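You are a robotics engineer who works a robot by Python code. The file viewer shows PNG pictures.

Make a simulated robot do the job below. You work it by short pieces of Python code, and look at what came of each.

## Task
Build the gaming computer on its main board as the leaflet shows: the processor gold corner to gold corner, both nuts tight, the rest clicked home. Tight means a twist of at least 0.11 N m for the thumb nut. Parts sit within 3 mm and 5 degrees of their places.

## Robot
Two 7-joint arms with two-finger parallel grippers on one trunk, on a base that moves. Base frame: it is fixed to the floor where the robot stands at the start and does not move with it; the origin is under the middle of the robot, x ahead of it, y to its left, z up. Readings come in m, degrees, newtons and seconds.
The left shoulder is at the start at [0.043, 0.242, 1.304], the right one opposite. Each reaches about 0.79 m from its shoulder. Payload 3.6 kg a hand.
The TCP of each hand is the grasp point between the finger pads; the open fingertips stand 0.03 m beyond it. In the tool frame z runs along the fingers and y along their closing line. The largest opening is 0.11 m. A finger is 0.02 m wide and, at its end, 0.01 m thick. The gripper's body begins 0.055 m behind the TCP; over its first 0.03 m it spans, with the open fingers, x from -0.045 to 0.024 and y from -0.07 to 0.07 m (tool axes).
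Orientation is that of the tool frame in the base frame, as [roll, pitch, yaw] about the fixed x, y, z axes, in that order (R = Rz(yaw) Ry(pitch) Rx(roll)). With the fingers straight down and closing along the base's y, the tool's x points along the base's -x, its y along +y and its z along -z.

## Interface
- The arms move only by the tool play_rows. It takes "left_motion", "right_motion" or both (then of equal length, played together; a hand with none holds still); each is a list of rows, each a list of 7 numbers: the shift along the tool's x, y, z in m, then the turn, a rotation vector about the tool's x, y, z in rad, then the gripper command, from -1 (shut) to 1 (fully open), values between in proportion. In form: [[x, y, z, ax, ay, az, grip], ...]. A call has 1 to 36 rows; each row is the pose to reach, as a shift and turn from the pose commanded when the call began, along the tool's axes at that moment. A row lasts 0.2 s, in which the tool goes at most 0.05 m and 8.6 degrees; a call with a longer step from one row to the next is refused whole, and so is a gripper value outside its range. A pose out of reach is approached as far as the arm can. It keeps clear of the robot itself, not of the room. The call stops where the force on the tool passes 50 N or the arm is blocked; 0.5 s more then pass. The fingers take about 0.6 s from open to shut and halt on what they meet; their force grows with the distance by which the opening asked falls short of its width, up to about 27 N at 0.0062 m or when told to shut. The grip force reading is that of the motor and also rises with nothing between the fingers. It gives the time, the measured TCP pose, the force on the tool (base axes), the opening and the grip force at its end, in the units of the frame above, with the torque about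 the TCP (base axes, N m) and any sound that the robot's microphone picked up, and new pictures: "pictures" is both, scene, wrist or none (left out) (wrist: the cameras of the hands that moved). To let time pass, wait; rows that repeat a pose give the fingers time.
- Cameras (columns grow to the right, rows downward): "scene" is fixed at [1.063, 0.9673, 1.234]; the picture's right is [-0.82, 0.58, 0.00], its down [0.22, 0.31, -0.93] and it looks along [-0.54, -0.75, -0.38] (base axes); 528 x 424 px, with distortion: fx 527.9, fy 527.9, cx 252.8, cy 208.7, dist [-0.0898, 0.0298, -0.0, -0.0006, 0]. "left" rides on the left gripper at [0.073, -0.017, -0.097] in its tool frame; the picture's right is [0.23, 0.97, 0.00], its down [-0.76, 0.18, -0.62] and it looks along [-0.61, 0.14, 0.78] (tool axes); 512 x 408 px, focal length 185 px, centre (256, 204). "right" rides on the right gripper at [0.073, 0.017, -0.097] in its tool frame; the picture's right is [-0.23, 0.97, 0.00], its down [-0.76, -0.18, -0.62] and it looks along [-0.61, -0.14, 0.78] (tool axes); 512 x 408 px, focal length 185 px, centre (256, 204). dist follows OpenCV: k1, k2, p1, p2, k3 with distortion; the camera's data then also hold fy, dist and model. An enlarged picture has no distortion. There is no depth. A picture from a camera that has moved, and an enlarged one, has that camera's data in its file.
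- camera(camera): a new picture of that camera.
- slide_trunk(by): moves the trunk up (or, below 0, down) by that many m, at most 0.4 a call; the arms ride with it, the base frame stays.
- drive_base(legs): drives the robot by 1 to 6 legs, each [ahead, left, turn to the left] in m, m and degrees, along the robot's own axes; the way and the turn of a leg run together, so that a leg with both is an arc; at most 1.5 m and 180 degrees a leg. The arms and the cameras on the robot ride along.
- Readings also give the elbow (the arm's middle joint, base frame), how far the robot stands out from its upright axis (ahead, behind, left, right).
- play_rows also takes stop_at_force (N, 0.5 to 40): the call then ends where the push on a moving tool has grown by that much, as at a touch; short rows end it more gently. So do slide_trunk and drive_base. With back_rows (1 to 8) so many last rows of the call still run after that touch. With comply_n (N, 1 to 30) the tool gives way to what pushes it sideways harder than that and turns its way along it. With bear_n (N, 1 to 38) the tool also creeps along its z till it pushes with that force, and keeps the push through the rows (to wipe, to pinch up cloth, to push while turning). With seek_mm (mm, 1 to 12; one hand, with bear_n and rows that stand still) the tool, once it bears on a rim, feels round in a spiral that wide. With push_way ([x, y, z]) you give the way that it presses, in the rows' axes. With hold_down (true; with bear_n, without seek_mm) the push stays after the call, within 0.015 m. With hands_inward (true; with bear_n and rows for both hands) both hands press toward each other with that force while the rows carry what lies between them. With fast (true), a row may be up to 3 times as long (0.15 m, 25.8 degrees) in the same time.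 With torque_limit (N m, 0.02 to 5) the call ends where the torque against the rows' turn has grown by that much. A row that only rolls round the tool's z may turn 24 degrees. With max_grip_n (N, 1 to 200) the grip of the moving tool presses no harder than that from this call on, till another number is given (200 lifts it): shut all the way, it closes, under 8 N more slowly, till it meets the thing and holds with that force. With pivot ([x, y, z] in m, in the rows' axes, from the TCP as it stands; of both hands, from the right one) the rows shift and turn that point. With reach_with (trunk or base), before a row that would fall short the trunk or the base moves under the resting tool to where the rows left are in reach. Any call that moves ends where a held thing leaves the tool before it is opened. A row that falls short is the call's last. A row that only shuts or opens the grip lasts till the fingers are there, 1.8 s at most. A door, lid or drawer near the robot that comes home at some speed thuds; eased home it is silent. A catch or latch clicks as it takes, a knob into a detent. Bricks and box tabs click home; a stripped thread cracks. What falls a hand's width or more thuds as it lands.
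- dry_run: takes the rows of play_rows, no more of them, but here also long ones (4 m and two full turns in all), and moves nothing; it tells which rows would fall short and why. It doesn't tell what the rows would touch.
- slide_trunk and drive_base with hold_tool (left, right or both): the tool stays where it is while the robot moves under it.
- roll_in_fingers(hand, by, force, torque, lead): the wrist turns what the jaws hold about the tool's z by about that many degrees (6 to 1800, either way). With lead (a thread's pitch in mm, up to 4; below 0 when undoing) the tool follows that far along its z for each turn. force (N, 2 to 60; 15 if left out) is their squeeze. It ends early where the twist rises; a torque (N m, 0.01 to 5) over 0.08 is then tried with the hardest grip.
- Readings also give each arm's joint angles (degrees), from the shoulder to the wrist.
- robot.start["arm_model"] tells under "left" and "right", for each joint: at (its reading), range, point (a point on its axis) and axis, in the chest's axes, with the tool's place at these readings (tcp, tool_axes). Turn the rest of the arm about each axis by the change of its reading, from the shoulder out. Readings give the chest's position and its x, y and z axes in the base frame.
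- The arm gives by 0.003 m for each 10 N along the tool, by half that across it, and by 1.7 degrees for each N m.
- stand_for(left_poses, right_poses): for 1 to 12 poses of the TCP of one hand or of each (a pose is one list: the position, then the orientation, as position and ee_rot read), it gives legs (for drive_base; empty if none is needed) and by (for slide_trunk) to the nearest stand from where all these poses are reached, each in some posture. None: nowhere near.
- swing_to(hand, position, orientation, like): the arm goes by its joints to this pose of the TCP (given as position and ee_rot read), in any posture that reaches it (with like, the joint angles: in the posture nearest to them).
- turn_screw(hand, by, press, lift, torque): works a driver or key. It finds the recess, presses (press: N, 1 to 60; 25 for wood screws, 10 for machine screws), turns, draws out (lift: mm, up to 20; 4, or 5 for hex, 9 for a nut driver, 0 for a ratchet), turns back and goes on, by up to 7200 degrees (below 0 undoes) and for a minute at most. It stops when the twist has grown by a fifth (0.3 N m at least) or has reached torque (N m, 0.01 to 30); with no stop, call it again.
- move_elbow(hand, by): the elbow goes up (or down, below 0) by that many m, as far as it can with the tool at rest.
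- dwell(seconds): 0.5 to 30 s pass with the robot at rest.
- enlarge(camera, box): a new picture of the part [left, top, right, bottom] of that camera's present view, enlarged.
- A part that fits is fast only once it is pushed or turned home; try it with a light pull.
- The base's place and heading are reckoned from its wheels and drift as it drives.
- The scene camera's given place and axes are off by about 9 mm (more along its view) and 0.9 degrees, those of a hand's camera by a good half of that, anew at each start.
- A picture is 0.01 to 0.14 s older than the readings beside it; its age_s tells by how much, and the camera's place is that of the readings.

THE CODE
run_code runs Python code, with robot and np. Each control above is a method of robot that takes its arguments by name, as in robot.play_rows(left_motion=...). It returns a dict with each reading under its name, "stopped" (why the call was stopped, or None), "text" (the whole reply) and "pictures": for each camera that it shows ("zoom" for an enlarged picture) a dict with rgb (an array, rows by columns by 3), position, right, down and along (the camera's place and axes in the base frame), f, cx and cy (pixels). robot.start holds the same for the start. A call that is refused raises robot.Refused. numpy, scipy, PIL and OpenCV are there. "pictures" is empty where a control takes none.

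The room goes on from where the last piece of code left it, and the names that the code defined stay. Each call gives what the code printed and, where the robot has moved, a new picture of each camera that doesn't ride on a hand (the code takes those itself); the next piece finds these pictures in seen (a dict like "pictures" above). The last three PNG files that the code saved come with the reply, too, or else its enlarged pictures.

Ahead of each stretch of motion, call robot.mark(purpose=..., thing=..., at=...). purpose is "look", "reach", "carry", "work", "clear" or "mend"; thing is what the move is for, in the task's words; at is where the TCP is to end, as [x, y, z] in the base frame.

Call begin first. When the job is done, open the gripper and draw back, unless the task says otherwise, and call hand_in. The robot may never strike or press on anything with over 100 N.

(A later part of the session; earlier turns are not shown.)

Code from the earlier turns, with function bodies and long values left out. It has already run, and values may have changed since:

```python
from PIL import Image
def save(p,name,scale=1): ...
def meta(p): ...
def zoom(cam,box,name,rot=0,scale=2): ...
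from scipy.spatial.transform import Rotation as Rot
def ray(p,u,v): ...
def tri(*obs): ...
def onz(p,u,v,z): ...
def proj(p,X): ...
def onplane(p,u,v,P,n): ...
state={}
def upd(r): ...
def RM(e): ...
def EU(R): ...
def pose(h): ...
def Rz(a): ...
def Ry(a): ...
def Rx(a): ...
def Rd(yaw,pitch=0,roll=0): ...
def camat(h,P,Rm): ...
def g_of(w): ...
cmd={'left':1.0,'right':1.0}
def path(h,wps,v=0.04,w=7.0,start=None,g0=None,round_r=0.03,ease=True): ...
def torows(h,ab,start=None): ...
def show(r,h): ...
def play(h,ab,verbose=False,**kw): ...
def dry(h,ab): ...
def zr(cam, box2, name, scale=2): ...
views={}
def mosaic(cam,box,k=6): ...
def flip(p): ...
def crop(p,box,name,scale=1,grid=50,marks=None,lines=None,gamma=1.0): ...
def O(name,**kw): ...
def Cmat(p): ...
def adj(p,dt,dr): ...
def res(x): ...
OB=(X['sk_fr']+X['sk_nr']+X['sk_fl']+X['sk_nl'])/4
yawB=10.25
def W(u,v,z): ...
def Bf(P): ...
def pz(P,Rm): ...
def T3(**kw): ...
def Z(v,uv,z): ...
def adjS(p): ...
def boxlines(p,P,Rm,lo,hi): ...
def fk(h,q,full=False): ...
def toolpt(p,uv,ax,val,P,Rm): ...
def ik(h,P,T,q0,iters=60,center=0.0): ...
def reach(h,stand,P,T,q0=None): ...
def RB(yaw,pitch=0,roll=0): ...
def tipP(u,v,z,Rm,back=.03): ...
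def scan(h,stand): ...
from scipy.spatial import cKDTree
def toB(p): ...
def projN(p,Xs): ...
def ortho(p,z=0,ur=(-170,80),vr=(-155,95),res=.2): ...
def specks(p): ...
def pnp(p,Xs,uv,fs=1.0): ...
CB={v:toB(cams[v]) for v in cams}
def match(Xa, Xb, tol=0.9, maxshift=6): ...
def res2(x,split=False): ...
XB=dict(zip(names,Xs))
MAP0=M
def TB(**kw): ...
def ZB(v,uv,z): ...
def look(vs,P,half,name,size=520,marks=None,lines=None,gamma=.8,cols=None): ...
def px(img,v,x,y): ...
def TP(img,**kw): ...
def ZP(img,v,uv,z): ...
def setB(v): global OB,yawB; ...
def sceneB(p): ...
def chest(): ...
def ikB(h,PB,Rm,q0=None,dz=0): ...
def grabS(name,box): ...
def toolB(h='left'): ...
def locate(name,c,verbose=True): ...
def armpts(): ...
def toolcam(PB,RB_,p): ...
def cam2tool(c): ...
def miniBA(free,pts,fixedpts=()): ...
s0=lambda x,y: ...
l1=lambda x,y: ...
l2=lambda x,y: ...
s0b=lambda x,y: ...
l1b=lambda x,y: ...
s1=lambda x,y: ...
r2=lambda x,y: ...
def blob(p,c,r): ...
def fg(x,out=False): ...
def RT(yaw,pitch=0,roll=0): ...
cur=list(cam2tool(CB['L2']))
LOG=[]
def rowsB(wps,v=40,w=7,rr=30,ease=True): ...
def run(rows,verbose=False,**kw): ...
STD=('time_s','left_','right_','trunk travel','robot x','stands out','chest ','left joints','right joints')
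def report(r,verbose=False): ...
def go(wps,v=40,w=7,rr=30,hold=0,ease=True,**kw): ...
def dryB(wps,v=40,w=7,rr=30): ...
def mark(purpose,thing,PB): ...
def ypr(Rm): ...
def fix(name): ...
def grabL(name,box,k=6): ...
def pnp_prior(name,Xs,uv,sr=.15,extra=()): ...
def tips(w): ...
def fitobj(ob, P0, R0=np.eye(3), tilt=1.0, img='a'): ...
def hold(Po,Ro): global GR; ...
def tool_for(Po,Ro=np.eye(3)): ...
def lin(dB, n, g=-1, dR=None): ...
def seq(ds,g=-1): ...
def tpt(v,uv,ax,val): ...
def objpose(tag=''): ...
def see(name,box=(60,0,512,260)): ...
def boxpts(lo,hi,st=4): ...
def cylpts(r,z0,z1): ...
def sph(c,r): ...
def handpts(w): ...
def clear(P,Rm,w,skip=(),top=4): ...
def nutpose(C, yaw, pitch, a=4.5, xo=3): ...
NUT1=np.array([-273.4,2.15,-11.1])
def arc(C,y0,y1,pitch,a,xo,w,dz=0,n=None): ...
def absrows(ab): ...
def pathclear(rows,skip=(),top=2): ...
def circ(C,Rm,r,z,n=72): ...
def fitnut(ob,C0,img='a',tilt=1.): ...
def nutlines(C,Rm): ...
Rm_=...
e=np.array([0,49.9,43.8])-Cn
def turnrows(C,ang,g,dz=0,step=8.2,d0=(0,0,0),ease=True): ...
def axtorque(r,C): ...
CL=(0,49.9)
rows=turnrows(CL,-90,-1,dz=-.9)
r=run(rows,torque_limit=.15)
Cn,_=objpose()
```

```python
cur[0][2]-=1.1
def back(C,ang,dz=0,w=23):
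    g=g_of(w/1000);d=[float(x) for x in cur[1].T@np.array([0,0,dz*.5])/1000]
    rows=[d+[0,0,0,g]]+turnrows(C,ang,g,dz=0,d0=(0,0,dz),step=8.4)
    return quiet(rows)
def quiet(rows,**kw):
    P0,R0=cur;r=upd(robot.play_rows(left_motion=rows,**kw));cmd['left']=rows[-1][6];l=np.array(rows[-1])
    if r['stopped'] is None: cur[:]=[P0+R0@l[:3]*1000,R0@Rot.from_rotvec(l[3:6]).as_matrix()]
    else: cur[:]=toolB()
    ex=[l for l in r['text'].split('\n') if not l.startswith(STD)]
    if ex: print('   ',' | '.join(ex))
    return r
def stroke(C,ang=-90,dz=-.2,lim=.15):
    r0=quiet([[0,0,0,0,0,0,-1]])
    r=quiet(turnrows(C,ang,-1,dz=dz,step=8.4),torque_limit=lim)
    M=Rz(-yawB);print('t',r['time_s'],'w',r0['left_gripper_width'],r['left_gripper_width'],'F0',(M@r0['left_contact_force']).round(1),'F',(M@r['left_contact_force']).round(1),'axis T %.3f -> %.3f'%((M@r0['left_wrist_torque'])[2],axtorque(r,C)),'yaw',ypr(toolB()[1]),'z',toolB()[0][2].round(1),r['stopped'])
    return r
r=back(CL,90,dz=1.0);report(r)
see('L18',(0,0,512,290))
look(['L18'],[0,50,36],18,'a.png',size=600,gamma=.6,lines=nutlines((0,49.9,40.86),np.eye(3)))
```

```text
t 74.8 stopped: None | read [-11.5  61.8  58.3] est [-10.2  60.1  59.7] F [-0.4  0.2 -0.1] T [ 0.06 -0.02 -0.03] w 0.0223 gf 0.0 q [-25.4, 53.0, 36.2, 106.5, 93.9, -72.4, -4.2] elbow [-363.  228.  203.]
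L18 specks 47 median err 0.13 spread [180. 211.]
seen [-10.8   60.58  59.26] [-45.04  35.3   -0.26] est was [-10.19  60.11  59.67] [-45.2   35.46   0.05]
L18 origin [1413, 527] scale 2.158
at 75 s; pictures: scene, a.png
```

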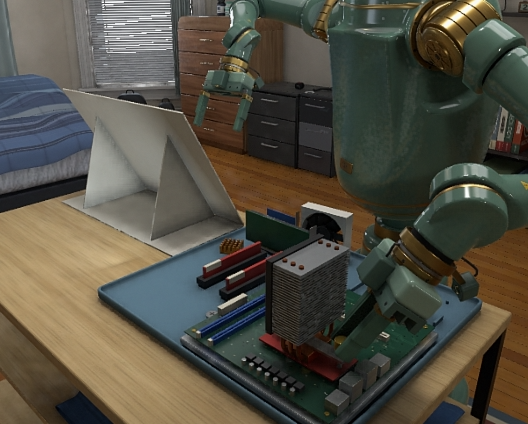

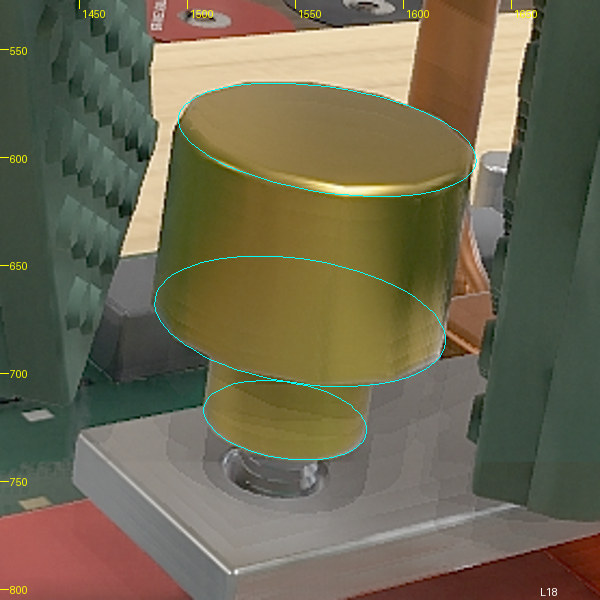

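```python
cur[0]=np.array([-10.35,60.25,59.5])
for k in range(5):
    r=stroke(CL,dz=-.12)
    if r['stopped']: break
    if k<4: back(CL,90)
est=[cur[0].copy(),cur[1].copy()]
see('L19',(0,0,512,290));cur[:]=est
look(['L19'],[0,50,36],18,'a.png',size=600,gamma=.6,lines=nutlines((0,49.9,39.86),np.eye(3)))
```

```text
t 78.5 w 0.0166 0.0166 F0 [-1.2 -0.8 -0.2] F [-0.1 -0.5  0.8] axis T 0.010 -> 0.006 yaw [-135.24   35.5    -0.4 ] z 58.6 None
t 85.6 w 0.0165 0.0165 F0 [-1.5 -0.   3.3] F [-0.3 -1.8  3.3] axis T -0.010 -> 0.015 yaw [-135.24   35.7    -0.3 ] z 60.3 None
t 92.4 w 0.0164 0.0164 F0 [ 0.2 -0.5  0.6] F [-0.   1.1  0.8] axis T 0.020 -> 0.032 yaw [-135.44   35.4    -0.1 ] z 59.3 None
t 99.3 w 0.0163 0.0163 F0 [1.2 0.1 0.2] F [-0.8 -1.3  0.1] axis T 0.000 -> -0.005 yaw [-135.34   35.2    -0.1 ] z 59.8 None
t 106.6 w 0.0164 0.0164 F0 [0.4 1.3 1.3] F [1.7 2.1 1.5] axis T 0.050 -> 0.014 yaw [-135.64   35.3    -0.5 ] z 60.0 None
L19 specks 25 median err 0.10 spread [229. 166.]
seen [10.92 61.06 59.51] [-135.67   35.29   -0.49] est was [10.35 60.25 58.9 ] [-135.04   35.3    -0.26]
L19 origin [1414, 527] scale 2.166
at 107 s; pictures: scene, a.png
```

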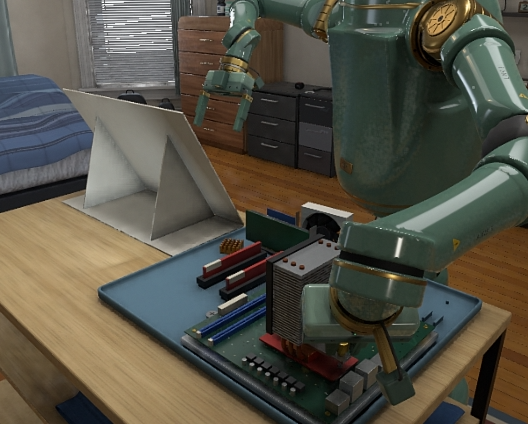

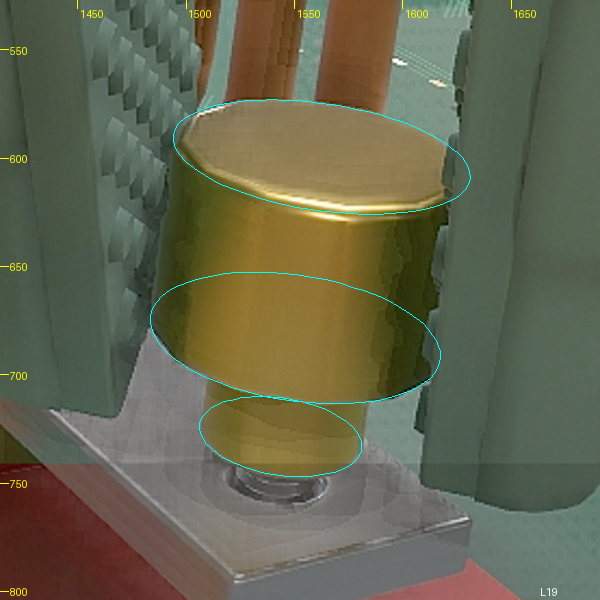

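```python
cur[0]=cur[0]+np.array([.3,.5,0.]);
def back(C,ang,d0=(0,0,0),w=23):
    g=g_of(w/1000);d=[float(x) for x in cur[1].T@np.array(d0)*.5/1000]
    return quiet([d+[0,0,0,g]]+turnrows(C,ang,g,dz=0,d0=d0,step=8.4))
d0=(-.3,-.5,0)
for k in range(8):
    back(CL,90,d0);d0=(0,0,0)
    r=stroke(CL,dz=-.19)
    if r['stopped']: break
est=[cur[0].copy(),cur[1].copy()]
see('L19',(0,0,512,290));cur[:]=est
look(['L19'],[0,50,33],18,'a.png',size=600,gamma=.6,lines=nutlines((0,49.9,38.26),np.eye(3)))
```

```text
t 113.0 w 0.0166 0.0167 F0 [1. 1. 2.] F [-2.7  1.5  0.3] axis T 0.020 -> -0.007 yaw [-135.24   35.3    -0.1 ] z 58.2 None
t 119.5 w 0.0165 0.0167 F0 [1.9 2.7 0.4] F [0.5 2.  1.3] axis T 0.030 -> 0.006 yaw [-135.24   35.3    -0.3 ] z 58.6 None
t 126.3 w 0.0165 0.0165 F0 [ 0.2  2.  -1.3] F [-4.8  0.5 -0.6] axis T 0.020 -> 0.055 yaw [-135.84   35.5    -0.1 ] z 58.4 None
t 133.3 w 0.0166 0.0164 F0 [3.5 4.1 2. ] F [-1.5  2.   1.7] axis T 0.010 -> 0.036 yaw [-135.14   35.5    -0.1 ] z 58.5 None
t 139.9 w 0.0169 0.0165 F0 [3.1 1.9 0.3] F [-7.4 -1.3 -0.5] axis T 0.040 -> -0.006 yaw [-135.54   35.4    -0.  ] z 55.9 None
t 147.2 w 0.0163 0.0163 F0 [-0.1  1.8  0.8] F [-4.   2.  -0.1] axis T 0.000 -> 0.033 yaw [-135.54   35.2    -0.  ] z 56.6 None
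t 153.8 w 0.0166 0.0166 F0 [ 1.4 -0.1  1.9] F [-6.7 -2.4  1.4] axis T 0.030 -> 0.045 yaw [-135.24   35.9    -0.2 ] z 56.4 None
t 160.5 w 0.0166 0.0166 F0 [ 1.7 -0.8  1.4] F [-8.5 -0.8  0.2] axis T 0.030 -> 0.049 yaw [-135.34   35.4     0.1 ] z 57.3 None
L19 specks 25 median err 0.08 spread [229. 166.]
seen [ 8.97 58.76 57.49] [-135.59   35.53    0.08] est was [10.35 60.25 57.38] [-135.04   35.3    -0.26]
L19 origin [1406, 542] scale 2.128
at 161 s; pictures: scene, a.png
```

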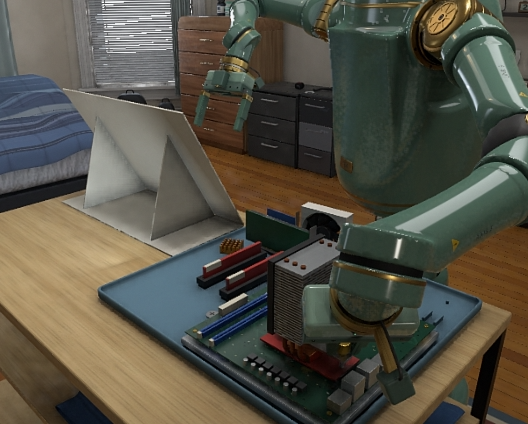

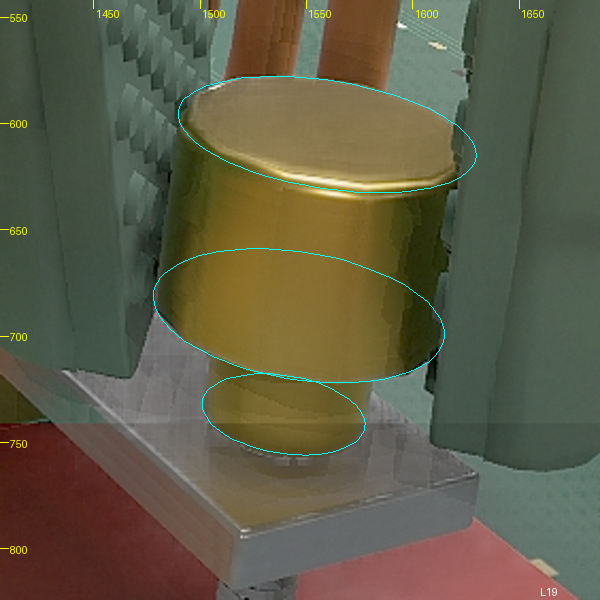

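```python
def recentre(C,zc,pitch,a,xo,name='L18',gain=.7):
    est=[cur[0].copy(),cur[1].copy()]
    c=locate(name,grabL(name,[60,0,512,290]),verbose=False)
    if c is None: return np.zeros(3)
    P,Rm=cam2tool(c);Pi=np.array([C[0],C[1],zc])-Rm@np.array([-np.sign(pitch)*xo,0,30-a])
    e=Pi-P;print('   hand off by',(-e).round(2),ypr(Rm));cur[:]=[P+e*(1-gain),Rm];return e*gain
def stroke(C,ang=-90,dz=-.2,lim=.15,d0=(0,0,0)):
    r0=quiet([[float(x) for x in cur[1].T@np.array(d0)/1000]+[0,0,0,-1]])
    r=quiet(turnrows(C,ang,-1,dz=dz,step=8.4),torque_limit=lim)
    M=Rz(-yawB);print('t',r['time_s'],'w',r0['left_gripper_width'],r['left_gripper_width'],'F0',(M@r0['left_contact_force']).round(1),'F',(M@r['left_contact_force']).round(1),'axis T %.3f'%axtorque(r,C),'yaw',ypr(toolB()[1]),'z',toolB()[0][2].round(1),r['stopped'])
    return r
zc=38.26;cur[0]=cur[0]+np.array([1.3,-1.3,0]);d0=(-1.3,1.3,0)
for k in range(6):
    back(CL,90,d0);d0=(0,0,0)
    e=recentre(CL,zc,35,5.7,.8)
    r=stroke(CL,d0=e,lim=.14);zc-=.2
    if r['stopped']: break
est=[cur[0].copy(),cur[1].copy()]
see('L19',(0,0,512,290));print(axtorque(r,CL))
look(['L19'],[0,50,33],18,'a.png',size=600,gamma=.6,lines=nutlines((0,49.9,37.3),np.eye(3)))
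```

```text
hand off by [-0.66 -0.58 -0.91] [-45.92  35.73  -0.5 ]
t 168.3 w 0.0165 0.0165 F0 [ 1.6 -0.3  0.8] F [-6.1  0.1 -0.8] axis T 0.024 yaw [-134.74   36.1     0.3 ] z 57.4 None
   hand off by [-0.55 -0.53  0.68] [-45.84  35.6   -0.05]
t 176.3 w 0.0167 0.0167 F0 [ 1.3 -0.9  1.8] F [-5.7 -1.4 -0.1] axis T 0.134 yaw [-135.04   35.5     0.4 ] z 57.3 None
   hand off by [-0.03 -0.15  0.39] [-45.73  35.5   -0.3 ]
t 183.3 w 0.0165 0.0165 F0 [ 0.  -0.4  0.8] F [-2.8  2.1  2.3] axis T 0.131 yaw [-135.24   35.6     0.1 ] z 58.5 None
   hand off by [ 0.21  0.02 -0.21] [-45.59  35.47  -0.25]
t 190.0 w 0.0163 0.0166 F0 [-0.2 -1.9 -0.1] F [-6.   1.2  3.3] axis T 0.095 yaw [-135.14   35.3     0.3 ] z 57.7 None
   hand off by [ 0.35 -0.32  0.19] [-45.98  35.53  -0.39]
t 197.1 w 0.0164 0.0164 F0 [-0.9 -0.3  0.9] F [-1.  -0.1  2.4] axis T 0.130 yaw [-134.94   35.5    -0.2 ] z 57.0 None
   hand off by [-0.41  0.53  0.46] [-45.7   35.37  -0.13]
t 203.5 w 0.0169 0.0166 F0 [-0.2  0.4  0.2] F [ 1.8 -0.8  2.5] axis T 0.123 yaw [-135.34   35.6    -0.5 ] z 57.0 None
L19 specks 24 median err 0.10 spread [229. 166.]
seen [10.86 60.89 57.25] [-135.85   35.54   -0.42] est was [10.5  60.22 56.41] [-135.7    35.37   -0.13]
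0.12143391540179899
L19 origin [1413, 534] scale 2.166
at 203 s; pictures: scene, a.png
```

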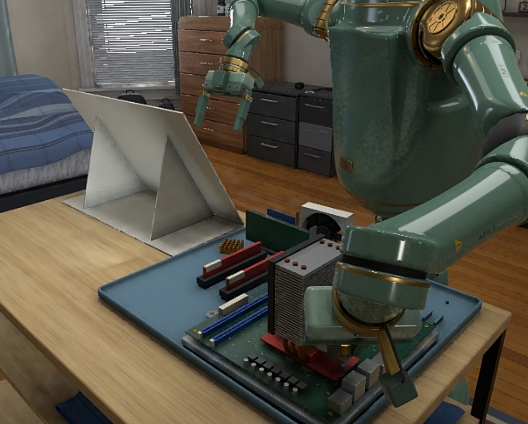

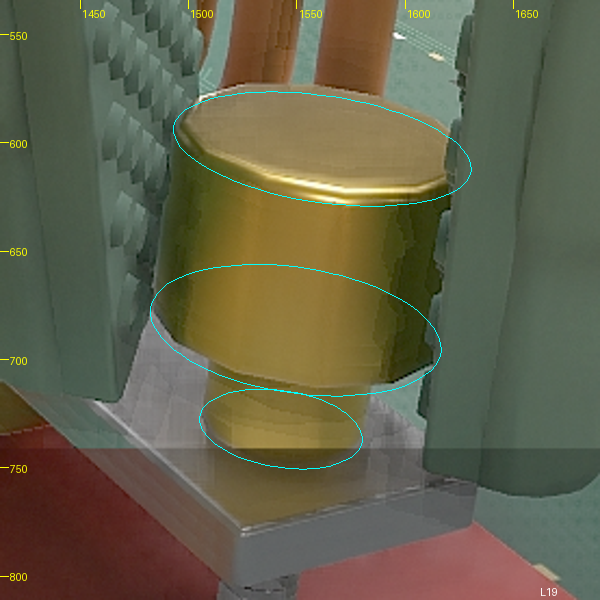

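```python
r=upd(robot.dwell(seconds=2));print(r['text']);print(axtorque(r,CL))
```

```text
time_s: 205.5
left_position: [0.69, 0.6211, 0.8682]
left_ee_rot: [179.6, 35.4, 54.5]
left_contact_force: [1.4, 0.7, 3.0]
left_mean force: [0.5, 0.51, 2.8]
left_wrist_torque: [0.08, 0.17, 0.06]
left_gripper_width: 0.0165
left_grip_force: 27.2
left_joint angles: [40.7, 63.6, -25.1, 53.3, 144.6, -133.4, -76.0]
left_elbow: [0.468, 0.6716, 1.0609]
right_position: [0.4173, -0.0732, 0.9701]
right_ee_rot: [178.3, 29.1, -162.7]
right_contact_force: [-0.5, -0.2, -0.7]
right_mean force: [0.02, 0.08, 0.0]
right_wrist_torque: [0.01, 0.01, -0.01]
right_gripper_width: 0.11
right_grip_force: 0.0
right_joint angles: [126.1, 66.7, -130.5, 143.6, -132.2, 57.7, -148.8]
right_elbow: [0.1484, -0.3124, 1.2225]
trunk travel left (down, up): [-0.292, 0.471]
robot x, y, heading: [0.125, 0.246, -20.1]
stands out: [0.488, 0.309, 0.709, 0.588]
chest position: [0.1789, 0.2294, 1.1812]
chest axes: [[0.9272, -0.3402, -0.1566], [0.3444, 0.9388, 0.0], [0.147, -0.054, 0.9877]]
0.048303118316650566
at 205 s; pictures: scene
```

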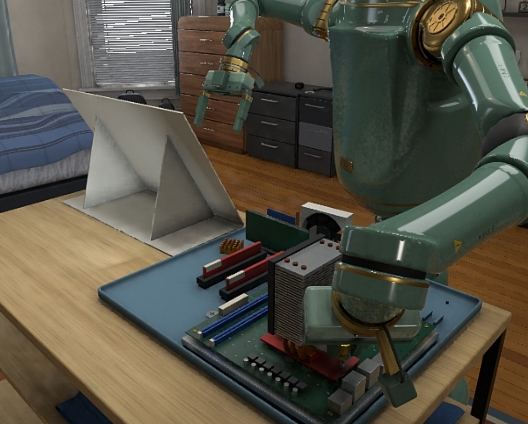

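```python
cur[0]=np.array([10.4,60.2,56.6])
back(CL,30)
e=recentre(CL,37.85,35,5.7,.8)
r0=quiet([[float(x) for x in cur[1].T@e/1000]+[0,0,0,-1]]*3);print(r0['left_contact_force'],r0['left_wrist_torque'],r0.get('left_mean force'),axtorque(r0,CL))
grabL('La',[215,100,300,170])
r=quiet(turnrows(CL,-15,-1,step=3),torque_limit=.125);report(r);print(axtorque(r,CL),ypr(toolB()[1]))
grabL('Lb',[215,100,300,170])
im=np.hstack([CB['La']['rgb'],CB['Lb']['rgb']]);Image.fromarray(im).resize((int(im.shape[1]*1.5),int(im.shape[0]*1.5))).save('a.png')
```

```text
hand off by [ 0.76 -0.41 -1.12] [-105.92   34.99   -0.25]
[-2.6, -1.7, 0.0] [-0.01, 0.05, -0.06] [-2.61, -1.89, 0.16] -0.02455108158976984
    stopped in row 3 (left hand): the torque grew by the amount asked; the commanded pose is now the measured one
t 208.9 stopped: stopped in row 3 (left hand): the torque grew by the amount asked; the commanded pose is now the measured one | read [ 1.4 65.2 56.3] est [ 1.4 65.2 56.3] F [-1.8  0.  -4.7] T [ 0.1  -0.07 -0.09] w 0.0166 gf 26.8 q [14.2, 74.0, -12.4, 69.1, 143.4, -99.9, -70.3] elbow [-242.  204.  274.]
stopped in row 3 (left hand): the torque grew by the amount asked; the commanded pose is now the measured one
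-0.06205349616994463 [-108.24   35.2    -0.1 ]
at 209 s; pictures: scene, a.png
```

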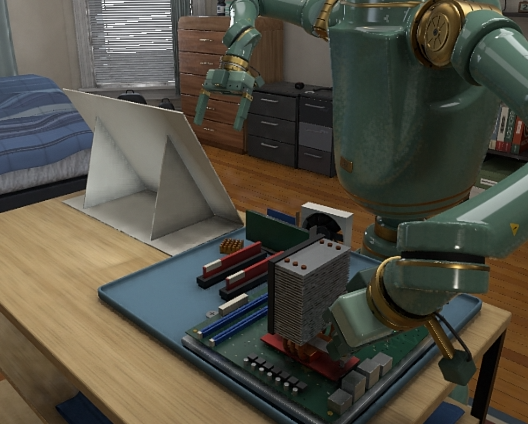

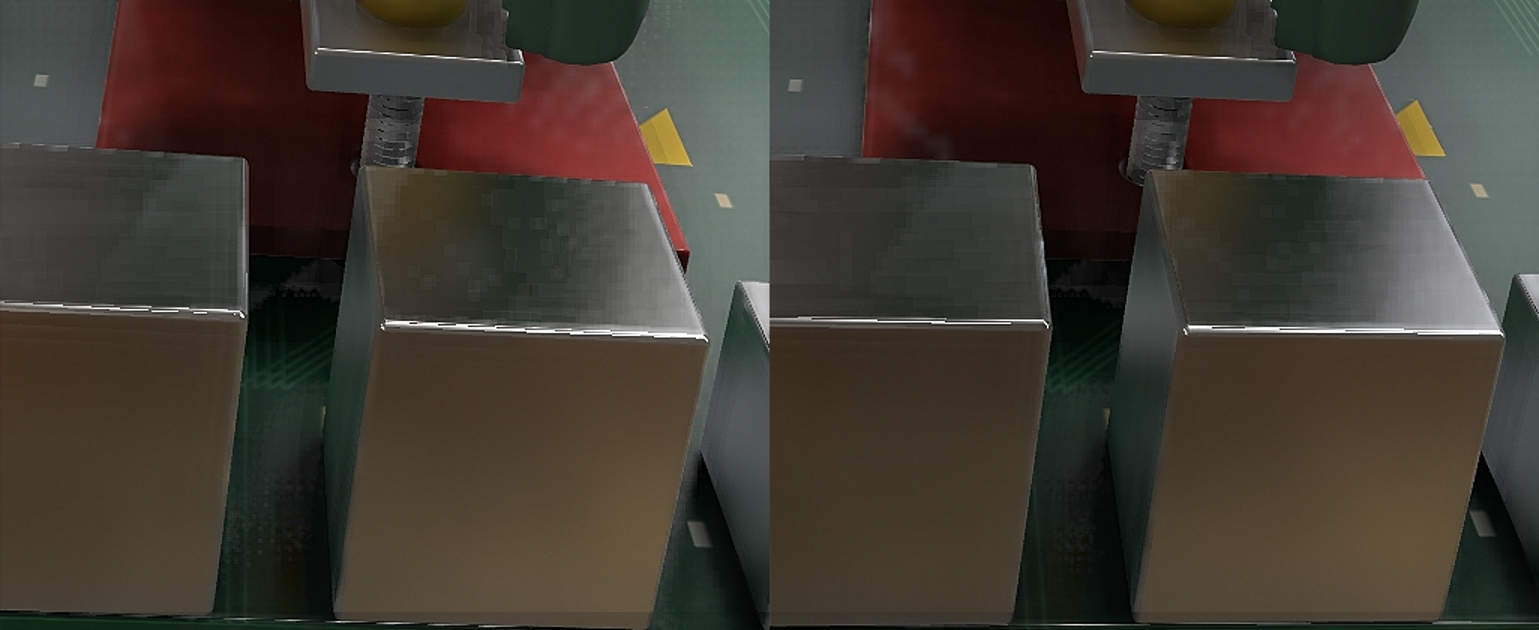

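```python
see('L19',(0,0,512,290))
g=lambda n:grabL(n,[215,150,300,218])
g('La')
r=quiet(turnrows(CL,-12,-1,step=6,dz=-1.0),torque_limit=.3);report(r);print(axtorque(r,CL),ypr(toolB()[1]))
g('Lb')
im=np.hstack([CB['La']['rgb'],CB['Lb']['rgb']]);Image.fromarray(im).resize((int(im.shape[1]*1.5),int(im.shape[0]*1.5))).save('a.png')
```

```text
L19 specks 32 median err 0.09 spread [216. 206.]
seen [ 4.75 63.89 55.86] [-108.79   35.19   -0.06] est was [ 1.35 65.2  56.29] [-108.24   35.2    -0.1 ]
t 209.8 stopped: None | read [ 4.  64.  56.5] est [ 7.6 62.6 54.9] F [-3.   0.3 -5.2] T [ 0.06 -0.05  0.1 ] w 0.0168 gf 27.0 q [27.2, 69.1, -18.3, 62.5, 143.2, -115.5, -72.0] elbow [-227.  185.  258.]
0.14043181619793096 [-119.84   35.1     0.  ]
at 210 s; pictures: scene, a.png
```

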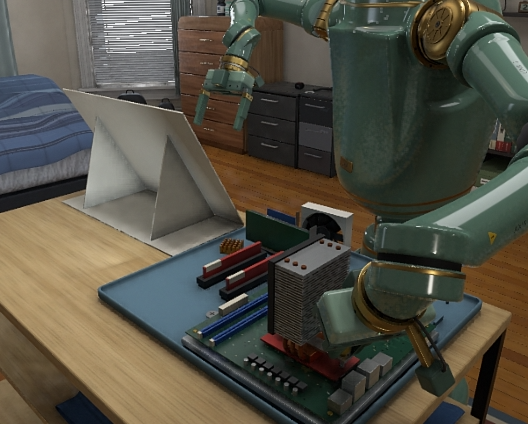

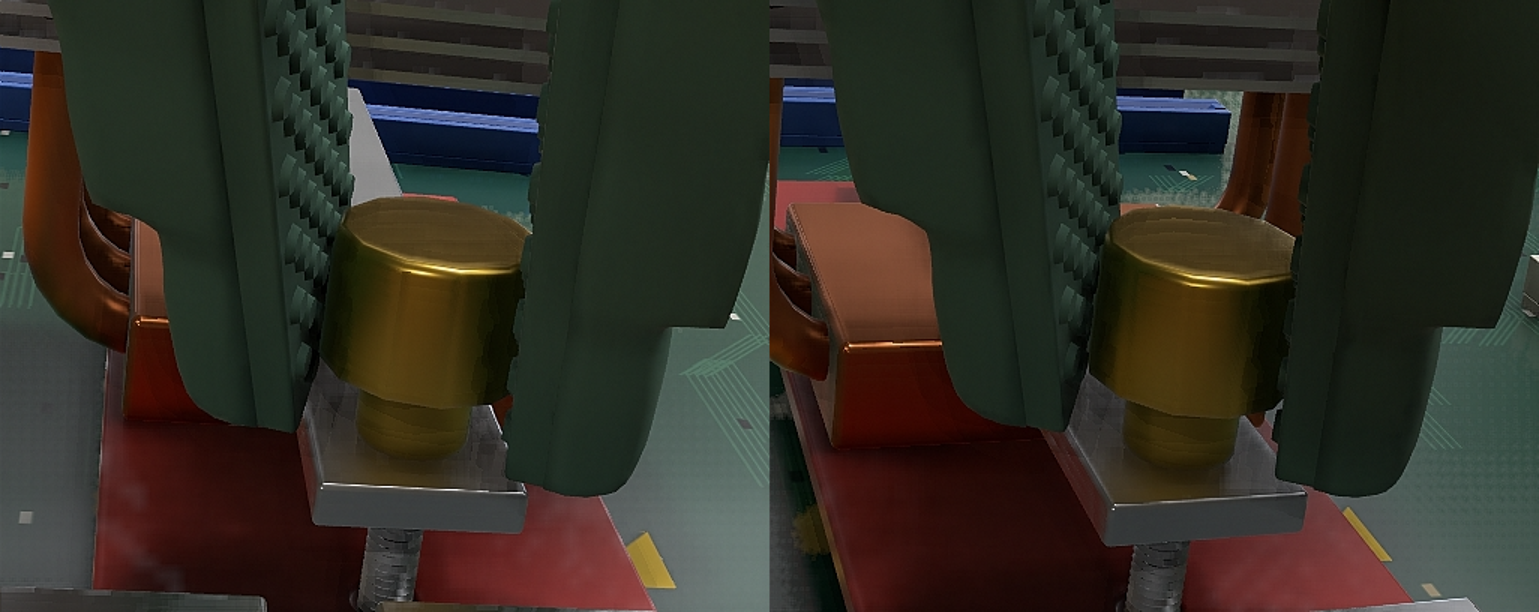

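```python
def updB(n=6):
    global OB
    # keep the board's place in step with the readings (the base creeps)
    d=np.mean([a[1][0]-a[2][0] for a in LOG[-n:]],axis=0);OB=OB+Rz(yawB)@d/1000;print('board shifted by',d.round(2))
    for a in LOG: a[1][0][:]-=d
print([(a[1][0]-a[2][0]).round(1).tolist() for a in LOG[-8:]]);updB(4)
mark('clear','thumb nut',cur[0]-cur[1][:,2]*40)
r=run([[0,0,0,0,0,0,g_of(.025)]]*2)
see('L19',(0,0,512,290))
Pn,Rn=nutpose(NUT1,-45,-35,4.5,3);print(Pn)
wps=[(cur[0]-cur[1][:,2]*25+[0,5,15],cur[1],27,18),((-110,90,120),RT(-90,12)),((-230,20,95),RT(-55,-25)),(Pn+[0,0,45],Rn,28),(Pn+[0,0,14],Rn,28,14)]
HELD=0;pathclear(rowsB(wps,rr=20));dryB(wps,rr=20);dryB(wps+[(Pn,Rn,28)],rr=20)
```

```text
[[0.2, -1.0, 0.9], [-1.0, 1.1, -0.3], [-0.4, 0.3, 1.1], [-0.7, 1.2, -1.0], [0.1, 0.5, 0.5], [-3.3, 0.8, -0.2], [-2.9, 1.8, -0.3], [-3.4, 1.3, 0.4]]
board shifted by [-2.38  1.1   0.11]
t 211.0 stopped: None | read [ 8.  62.1 59.3] est [ 7.6 62.6 54.9] F [ 0.   0.  -0.7] T [-0.03  0.01  0.03] w 0.0247 gf 0.2 q [27.6, 69.3, -18.4, 62.5, 143.4, -115.9, -71.6] elbow [-220.  180.  258.]
L19 few specks 37 2
[-261.32     -9.93      8.0676]
clearance [(6.6, 'tips', 'io', 0), (15.6, 'tips', 'floor', 21), (16.1, 'tips', 'fins', 1), (19.5, 'tips', 'floor', 20)]
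22 every row is in reach
22 every row is in reach
at 211 s; pictures: scene, 1571_zoom.png, 1572_zoom.png, 1573_zoom.png
```

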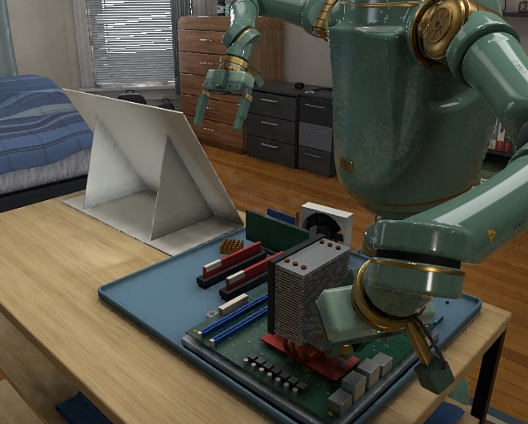

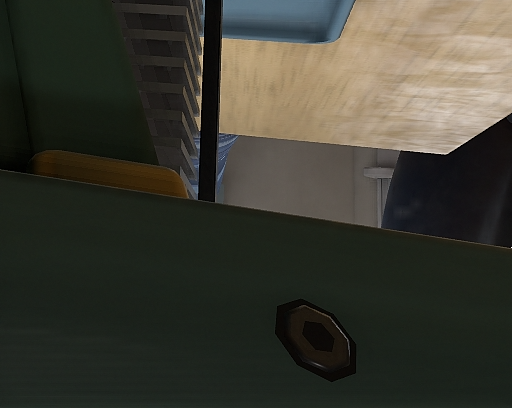

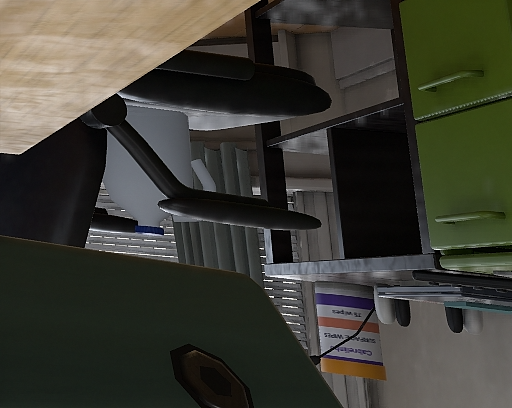

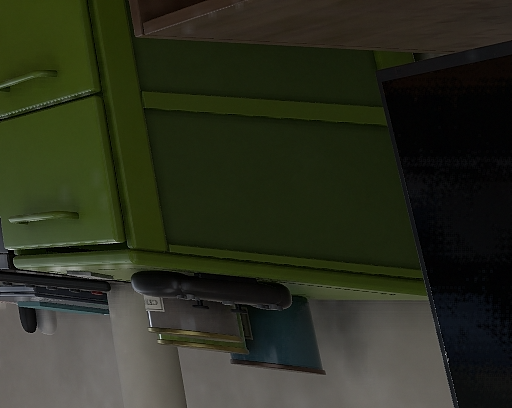

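```python
def see(name,box=(60,0,512,260),dofix=True):
    grabL(name,list(box));best=None
    rd=toolB()
    for P,Rm in[cur,rd]+[(rd[0]+[0,0,dz],rd[1]) for dz in(-1.5,1.5,-3,3)]:
        c=toolcam(P,Rm,views[name]);Xs_,uv=specks(c)
        if len(Xs_)<6: continue
        i,j=match(Xs_,MAP0,tol=1.0,maxshift=7)
        if best is None or len(i)>best[0]: best=(len(i),c)
        if len(i)>.6*len(Xs_) and len(i)>=8: break
    if best is None: print(name,'no specks');return None
    ok=locate(name,best[1])
    if ok is not None and dofix: fix(name)
    return ok
see('L19',(0,0,512,290))
wps=[(cur[0]-cur[1][:,2]*25+[0,5,15],cur[1],27,18),((-110,90,120),RT(-90,12)),((-230,20,95),RT(-55,-25)),(Pn+[0,0,45],Rn,28),(Pn+[0,0,14],Rn,28,14)]
mark('reach','second thumb nut',Pn)
r=go(wps,rr=20)
see('L20',(0,0,512,290));save(CB['L20'],'a.png',.45)
```

```text
L19 specks 27 median err 0.12 spread [229. 160.]
seen [ 7.94 61.85 59.28] [-120.43   35.09    0.01] est was [ 7.55 62.59 54.86] [-120.79   35.19   -0.06]
t 215.9 stopped: None | read [-260.7  -11.2   18.6] est [-261.3   -9.9   22.1] F [ 0.3 -0.5 -0.5] T [-0.02 -0.03  0.  ] w 0.0276 gf 0.1 q [-59.1, 137.4, 9.0, 128.2, 114.7, -56.6, 57.7] elbow [-126.   31.  428.]
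L20 no specks
at 216 s; pictures: scene, a.png
```

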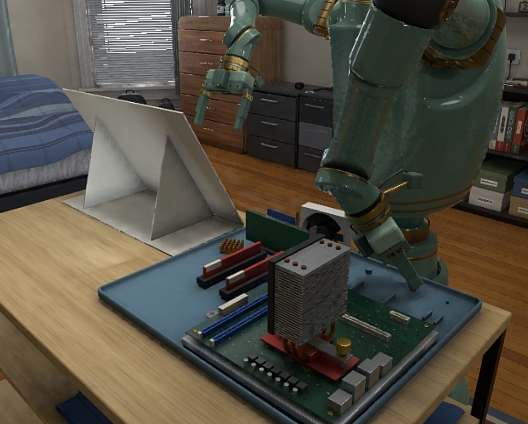

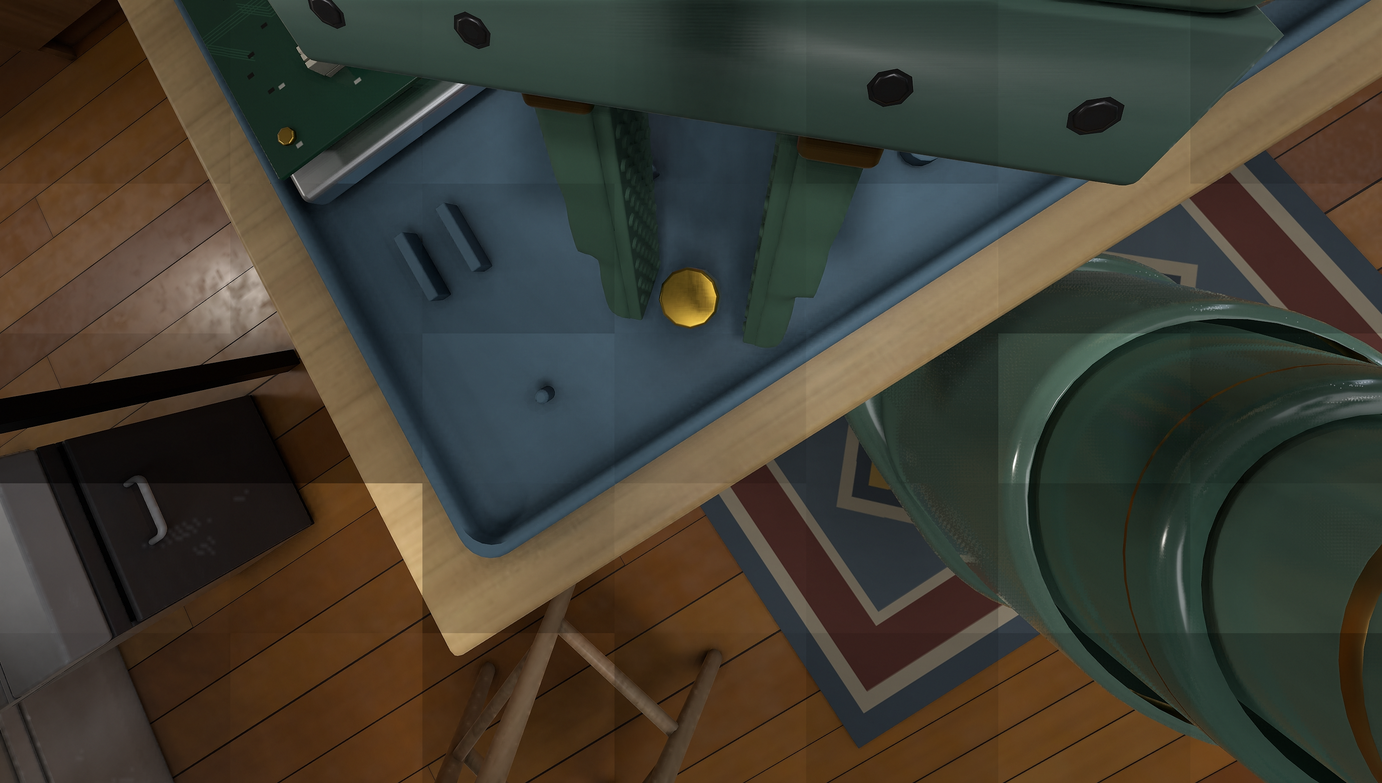

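```python
grabS('S8',[370,225,458,310])
cur[:]=toolB();CB['L20']=toolcam(*cur,views['L20'])
pnp_prior('L20',[NUT1+[0,0,6],XB['sc_nl'],(-167,92,0)],[(689/.45,297/.45),(286.5/.45,135/.45),(280/.45,181/.45)],sr=.12)
fix('L20')
look(['L20','S8'],NUT1+[0,0,10],30,'a.png',size=750,gamma=.6,marks=[cur[0]+cur[1]@m for m in tips(27.6)],lines=[circ(NUT1,np.eye(3),8.8,5.7)])
```

```text
res [-0.1  0.6  0.6  1.  -0.5 -6.2  0.1  0.2 -3.3]
seen [-263.97  -12.21   20.87] [-45.04 -34.72  -0.09] est was [-260.66  -11.23   18.58] [-44.64 -34.7   -0.1 ]
L20 origin [1295, 430] scale 1.620
S8 origin [155, 205] scale 3.440
at 216 s; pictures: a.png
```

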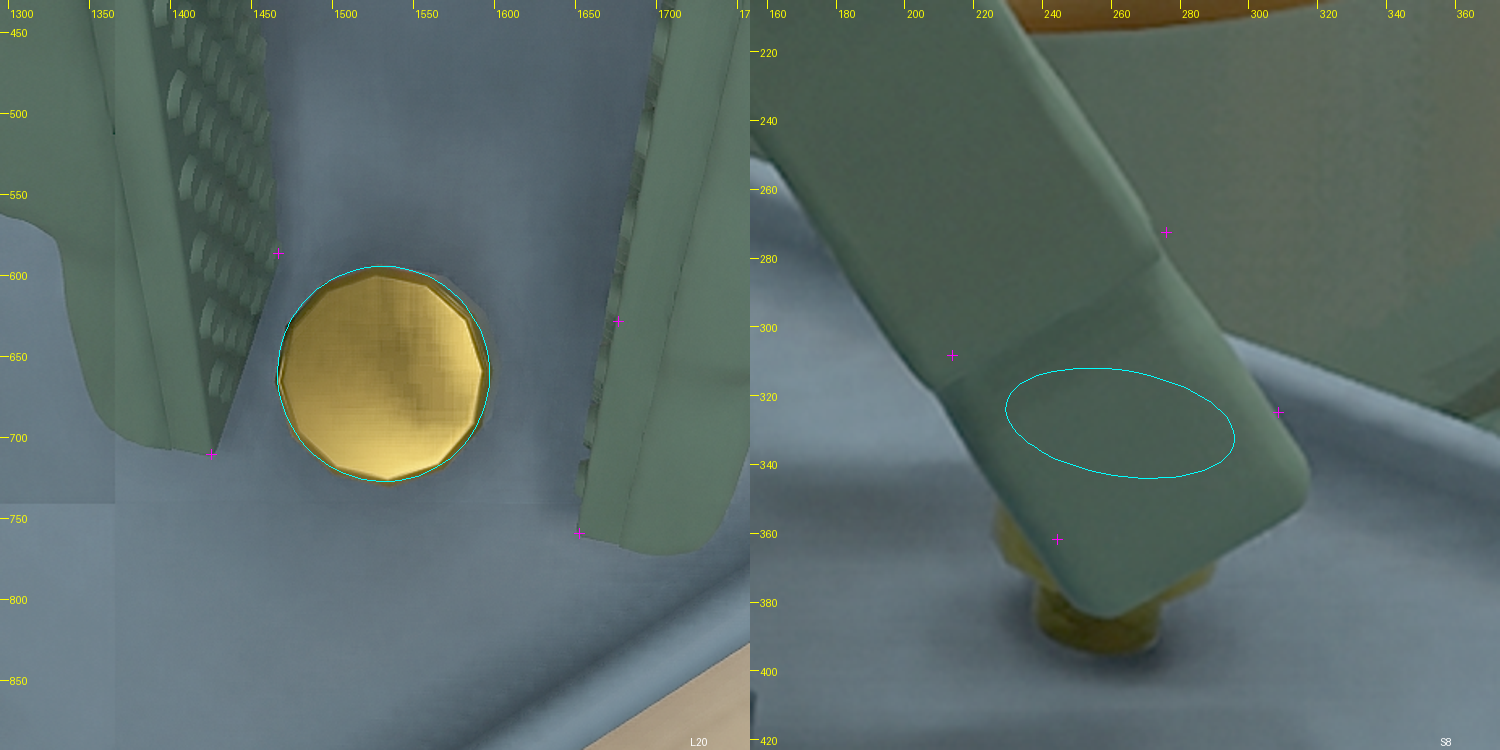

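```python
Xs_,uv=specks(CB['L20']);d,j=cKDTree(MAP0).query(Xs_);print(Xs_,d)
ok=d<3.5
pnp_prior('L20',[NUT1+[0,0,6.0]]*2+[XB['sc_nl']]+list(MAP0[j[ok]]),[px('a','L20',384,374)]*2+[(286.5/.45,135/.45)]+list(uv[ok]),sr=.25)
fix('L20')
P_,R_=cur
outer=[P_+R_@np.array(m) for m in[(10,24.6,-2),(10,24.6,30),(-10,24.6,30),(-10,24.6,-2)]]
look(['S8','L20'],NUT1+[0,0,10],30,'b.png',size=750,gamma=.6,lines=[outer,circ(NUT1,np.eye(3),8.8,5.7),circ(NUT1,np.eye(3),5,-12.7)])
```

```text
[[-140.6068   75.945     0.    ]
 [-155.7735   52.7363    0.    ]
 [-161.6172   80.5198    0.    ]] [0.4583 0.2988 0.225 ]
res [ 0.1  0.   0.1  0.  -0.4  0.2  1.3  0.2 -1.7  0.7  0.2 -1.7 -0.3  0.4
  0.1]
seen [-263.8   -12.06   20.83] [-45.1  -34.73   0.06] est was [-263.97  -12.21   20.87] [-45.04 -34.72  -0.09]
S8 origin [155, 205] scale 3.440
L20 origin [1296, 430] scale 1.620
at 216 s; pictures: b.png
```

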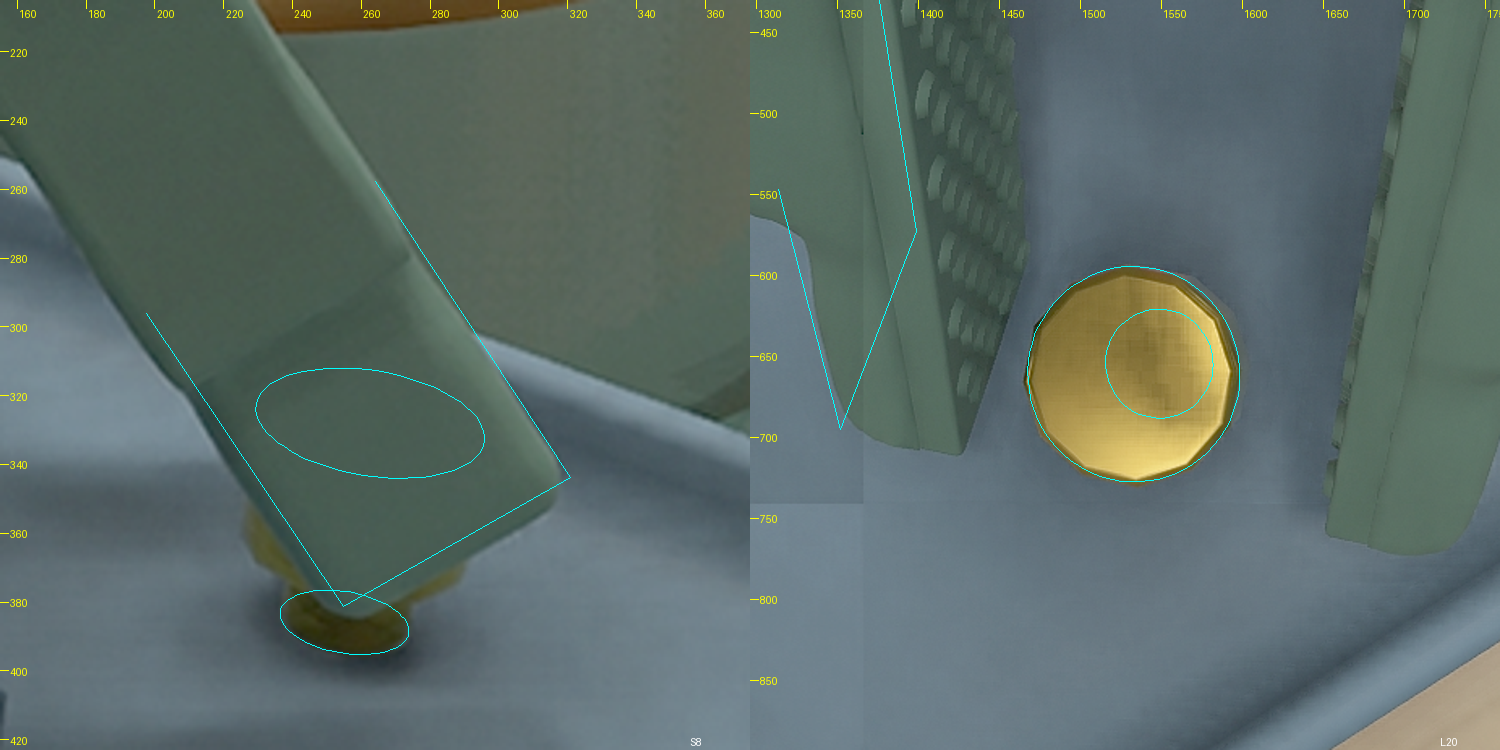

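```python
cur[0][2]=18.7;LOG.pop();LOG.pop()
r=go([(Pn+[0,0,6],Rn,28),(Pn+[0,0,.5],Rn,28)],v=4,rr=1,ease=False)
grabL('L20',[150,100,360,240]);grabS('S8',[370,225,458,310])
P_,R_=cur;outer=[P_+R_@np.array(m) for m in[(10,24.6,-2),(10,24.6,30),(-10,24.6,30),(-10,24.6,-2)]]
look(['S8','L20'],NUT1+[0,0,5],25,'b.png',size=600,gamma=.6,lines=[outer,circ(NUT1,np.eye(3),8.8,5.7)])
Ps,Rs=nutpose((0,-50.1,47),-45,-35,4.5,3)
wps=[(cur[0]+[0,0,55],Rn,0,22),(Ps+[-130,-12,45],Rn),(Ps+[-25,-14,18],Rs),(Ps+[0,-3,7],Rs,0,18),(Ps,Rs,0,8)];HELD=17
pathclear(rowsB(wps,rr=15));dryB(wps,rr=15)
rows=absrows([(w[0],w[1],0) for w in wps]+arc((0,-50.1,40),-45,-135,-35,4.5,3,0));print(robot.dry_run(left_motion=rows)['text'])
```

```text
t 217.0 stopped: None | read [-258.6   -9.7    9.5] est [-261.3   -9.9    8.6] F [-1.4 -0.3  0.3] T [ 0.01  0.04 -0.05] w 0.0276 gf 0.0 q [-60.9, 134.4, 11.2, 127.1, 113.5, -59.7, 58.7] elbow [-125.   44.  414.]
S8 origin [171, 239] scale 3.315
L20 origin [429, 168] scale 1.474
clearance [(3.4, 'tips', 'frB', 13), (4.5, 'tips', 'frB', 12), (9.4, 'tips', 'frB', 11), (11.6, 'tips', 'floor', 0)]
14 left hand would fall short: row 13, 14 (row 13: joint 1, 2, 5 at its end (1 is at the shoulder); short by 0.007 m and 0.0 degrees; another posture of the arm reaches the last pose; with reach_with the robot looks for a place from which the rows are in reach)
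left hand would fall short: row 4, 5, 6 (row 4: joint 1, 2, 5 at its end (1 is at the shoulder); short by 0.004 m and 0.0 degrees; another posture of the arm reaches the last pose; with reach_with the robot looks for a place from which the rows are in reach)
at 217 s; pictures: scene, b.png
```

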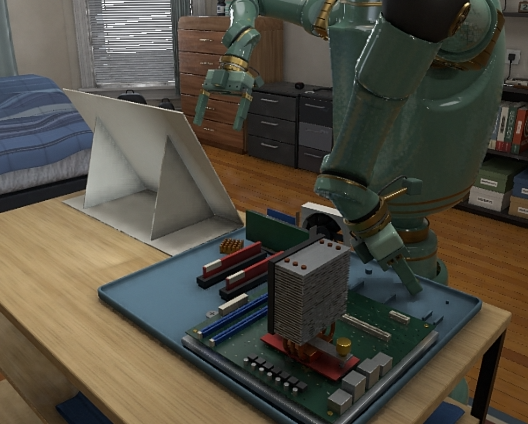

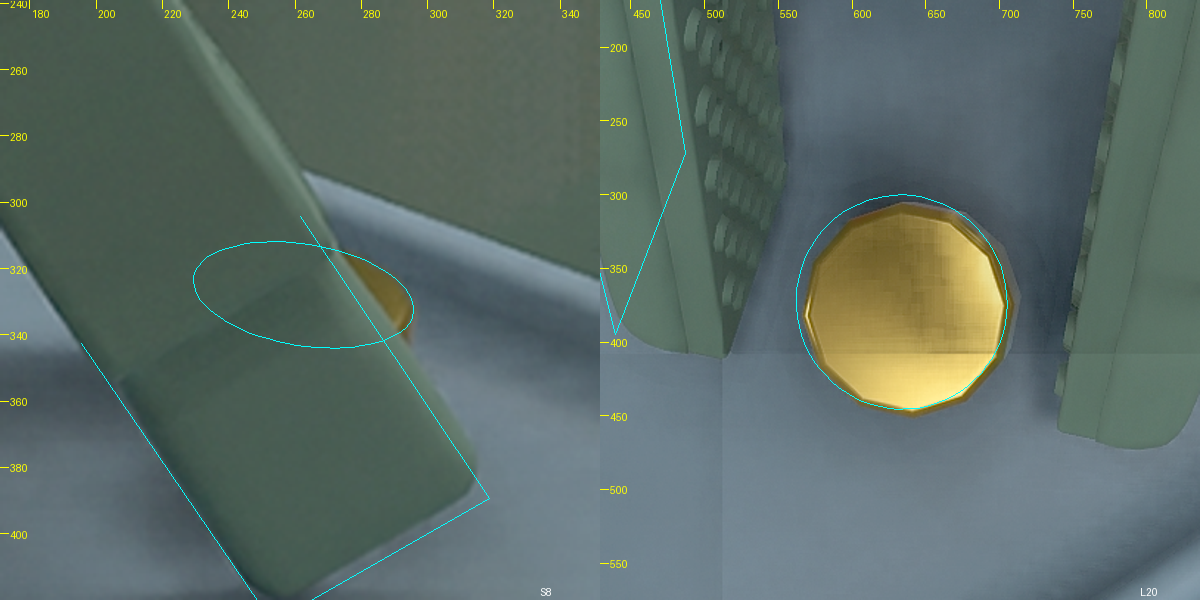

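```python
for y0 in(-50,-55,-60,-75):
    Ps,Rs=nutpose((0,-50.1,47),y0,-35,4.5,3)
    wps=[(cur[0]+[0,0,55],Rn,0,22),(Ps+[-130,-12,45],Rs),(Ps+[-25,-14,18],Rs),(Ps+[0,-3,7],Rs,0,18),(Ps,Rs,0,8)]
    print(y0);dryB(wps,rr=15)
    ab=[(w[0],w[1],0) for w in wps]+arc((0,-50.1,40),y0,-135,-35,4.5,3,0)+arc((0,-50.1,40),-135,-45,-35,4.5,3,0)
    print(robot.dry_run(left_motion=absrows(ab))['text'])
q=state['left_joint angles']
for y in(-135,-110,-90,-70,-60,-52,-45):
    q,e,m=ikB('left',*nutpose((0,-50.1,40),y,-35,4.5,3),q0=q);print(y,q.round(),round(e,4),round(m))
q=[54,62,-68,108,74,-116,-31]
for y in(-135,-90,-45):
    q,e,m=ikB('left',*nutpose((0,-50.1,40),y,-35,4.5,3),q0=q);print(y,q.round(),round(e,4),round(m))
```

```text
-50
14 left hand would fall short: row 14 (row 14: joint 1, 2 at its end (1 is at the shoulder); short by 0.004 m and 0.0 degrees; another posture of the arm reaches the last pose; with reach_with the robot looks for a place from which the rows are in reach)
left hand would fall short: row 5, 6, 26, 27 (row 5: joint 1, 2 at its end (1 is at the shoulder); short by 0.006 m and 0.0 degrees; another posture of the arm reaches the last pose; with reach_with the robot looks for a place from which the rows are in reach)
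-55
14 every row is in reach
left hand would fall short: row 25, 26 (row 25: joint 1, 2 at its end (1 is at the shoulder); short by 0.003 m and 6.0 degrees; another posture of the arm reaches the last pose; with reach_with the robot looks for a place from which the rows are in reach)
-60
14 every row is in reach
left hand would fall short: row 25, 26 (row 25: joint 1, 2 at its end (1 is at the shoulder); short by 0.003 m and 6.0 degrees; another posture of the arm reaches the last pose; with reach_with the robot looks for a place from which the rows are in reach)
-75
15 every row is in reach
left hand would fall short: row 23, 24 (row 23: joint 1, 2 at its end (1 is at the shoulder); short by 0.003 m and 6.0 degrees; another posture of the arm reaches the last pose; with reach_with the robot looks for a place from which the rows are in reach)
-135 [-54. 132.  21. 116.  76. -76. -14.] 0.0 12
-110 [-59. 137.  27. 105.  98. -83.  -3.] 0.0 7
-90 [-63. 140.  30.  93. 115. -89.   5.] 0.0 3
-70 [-66. 142.  32.  81. 131. -95.  12.] 0.0023 0
-60 [-66. 143.  31.  75. 139. -96.  15.] 0.0126 0
-52 [-66. 144.  30.  71. 145. -98.  17.] 0.0222 0
-45 [-66. 144.  30.  67. 151. -99.  20.] 0.0311 0
-135 [  63.   68.  -77.  116.   75. -114.  -26.] 0.0 28
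-90 [  88.   55. -102.   93.  110. -125.   17.] 0.0 39
-45 [  89.   48. -103.   67.  136. -131.   42.] 0.0 28
at 217 s; pictures: scene
```

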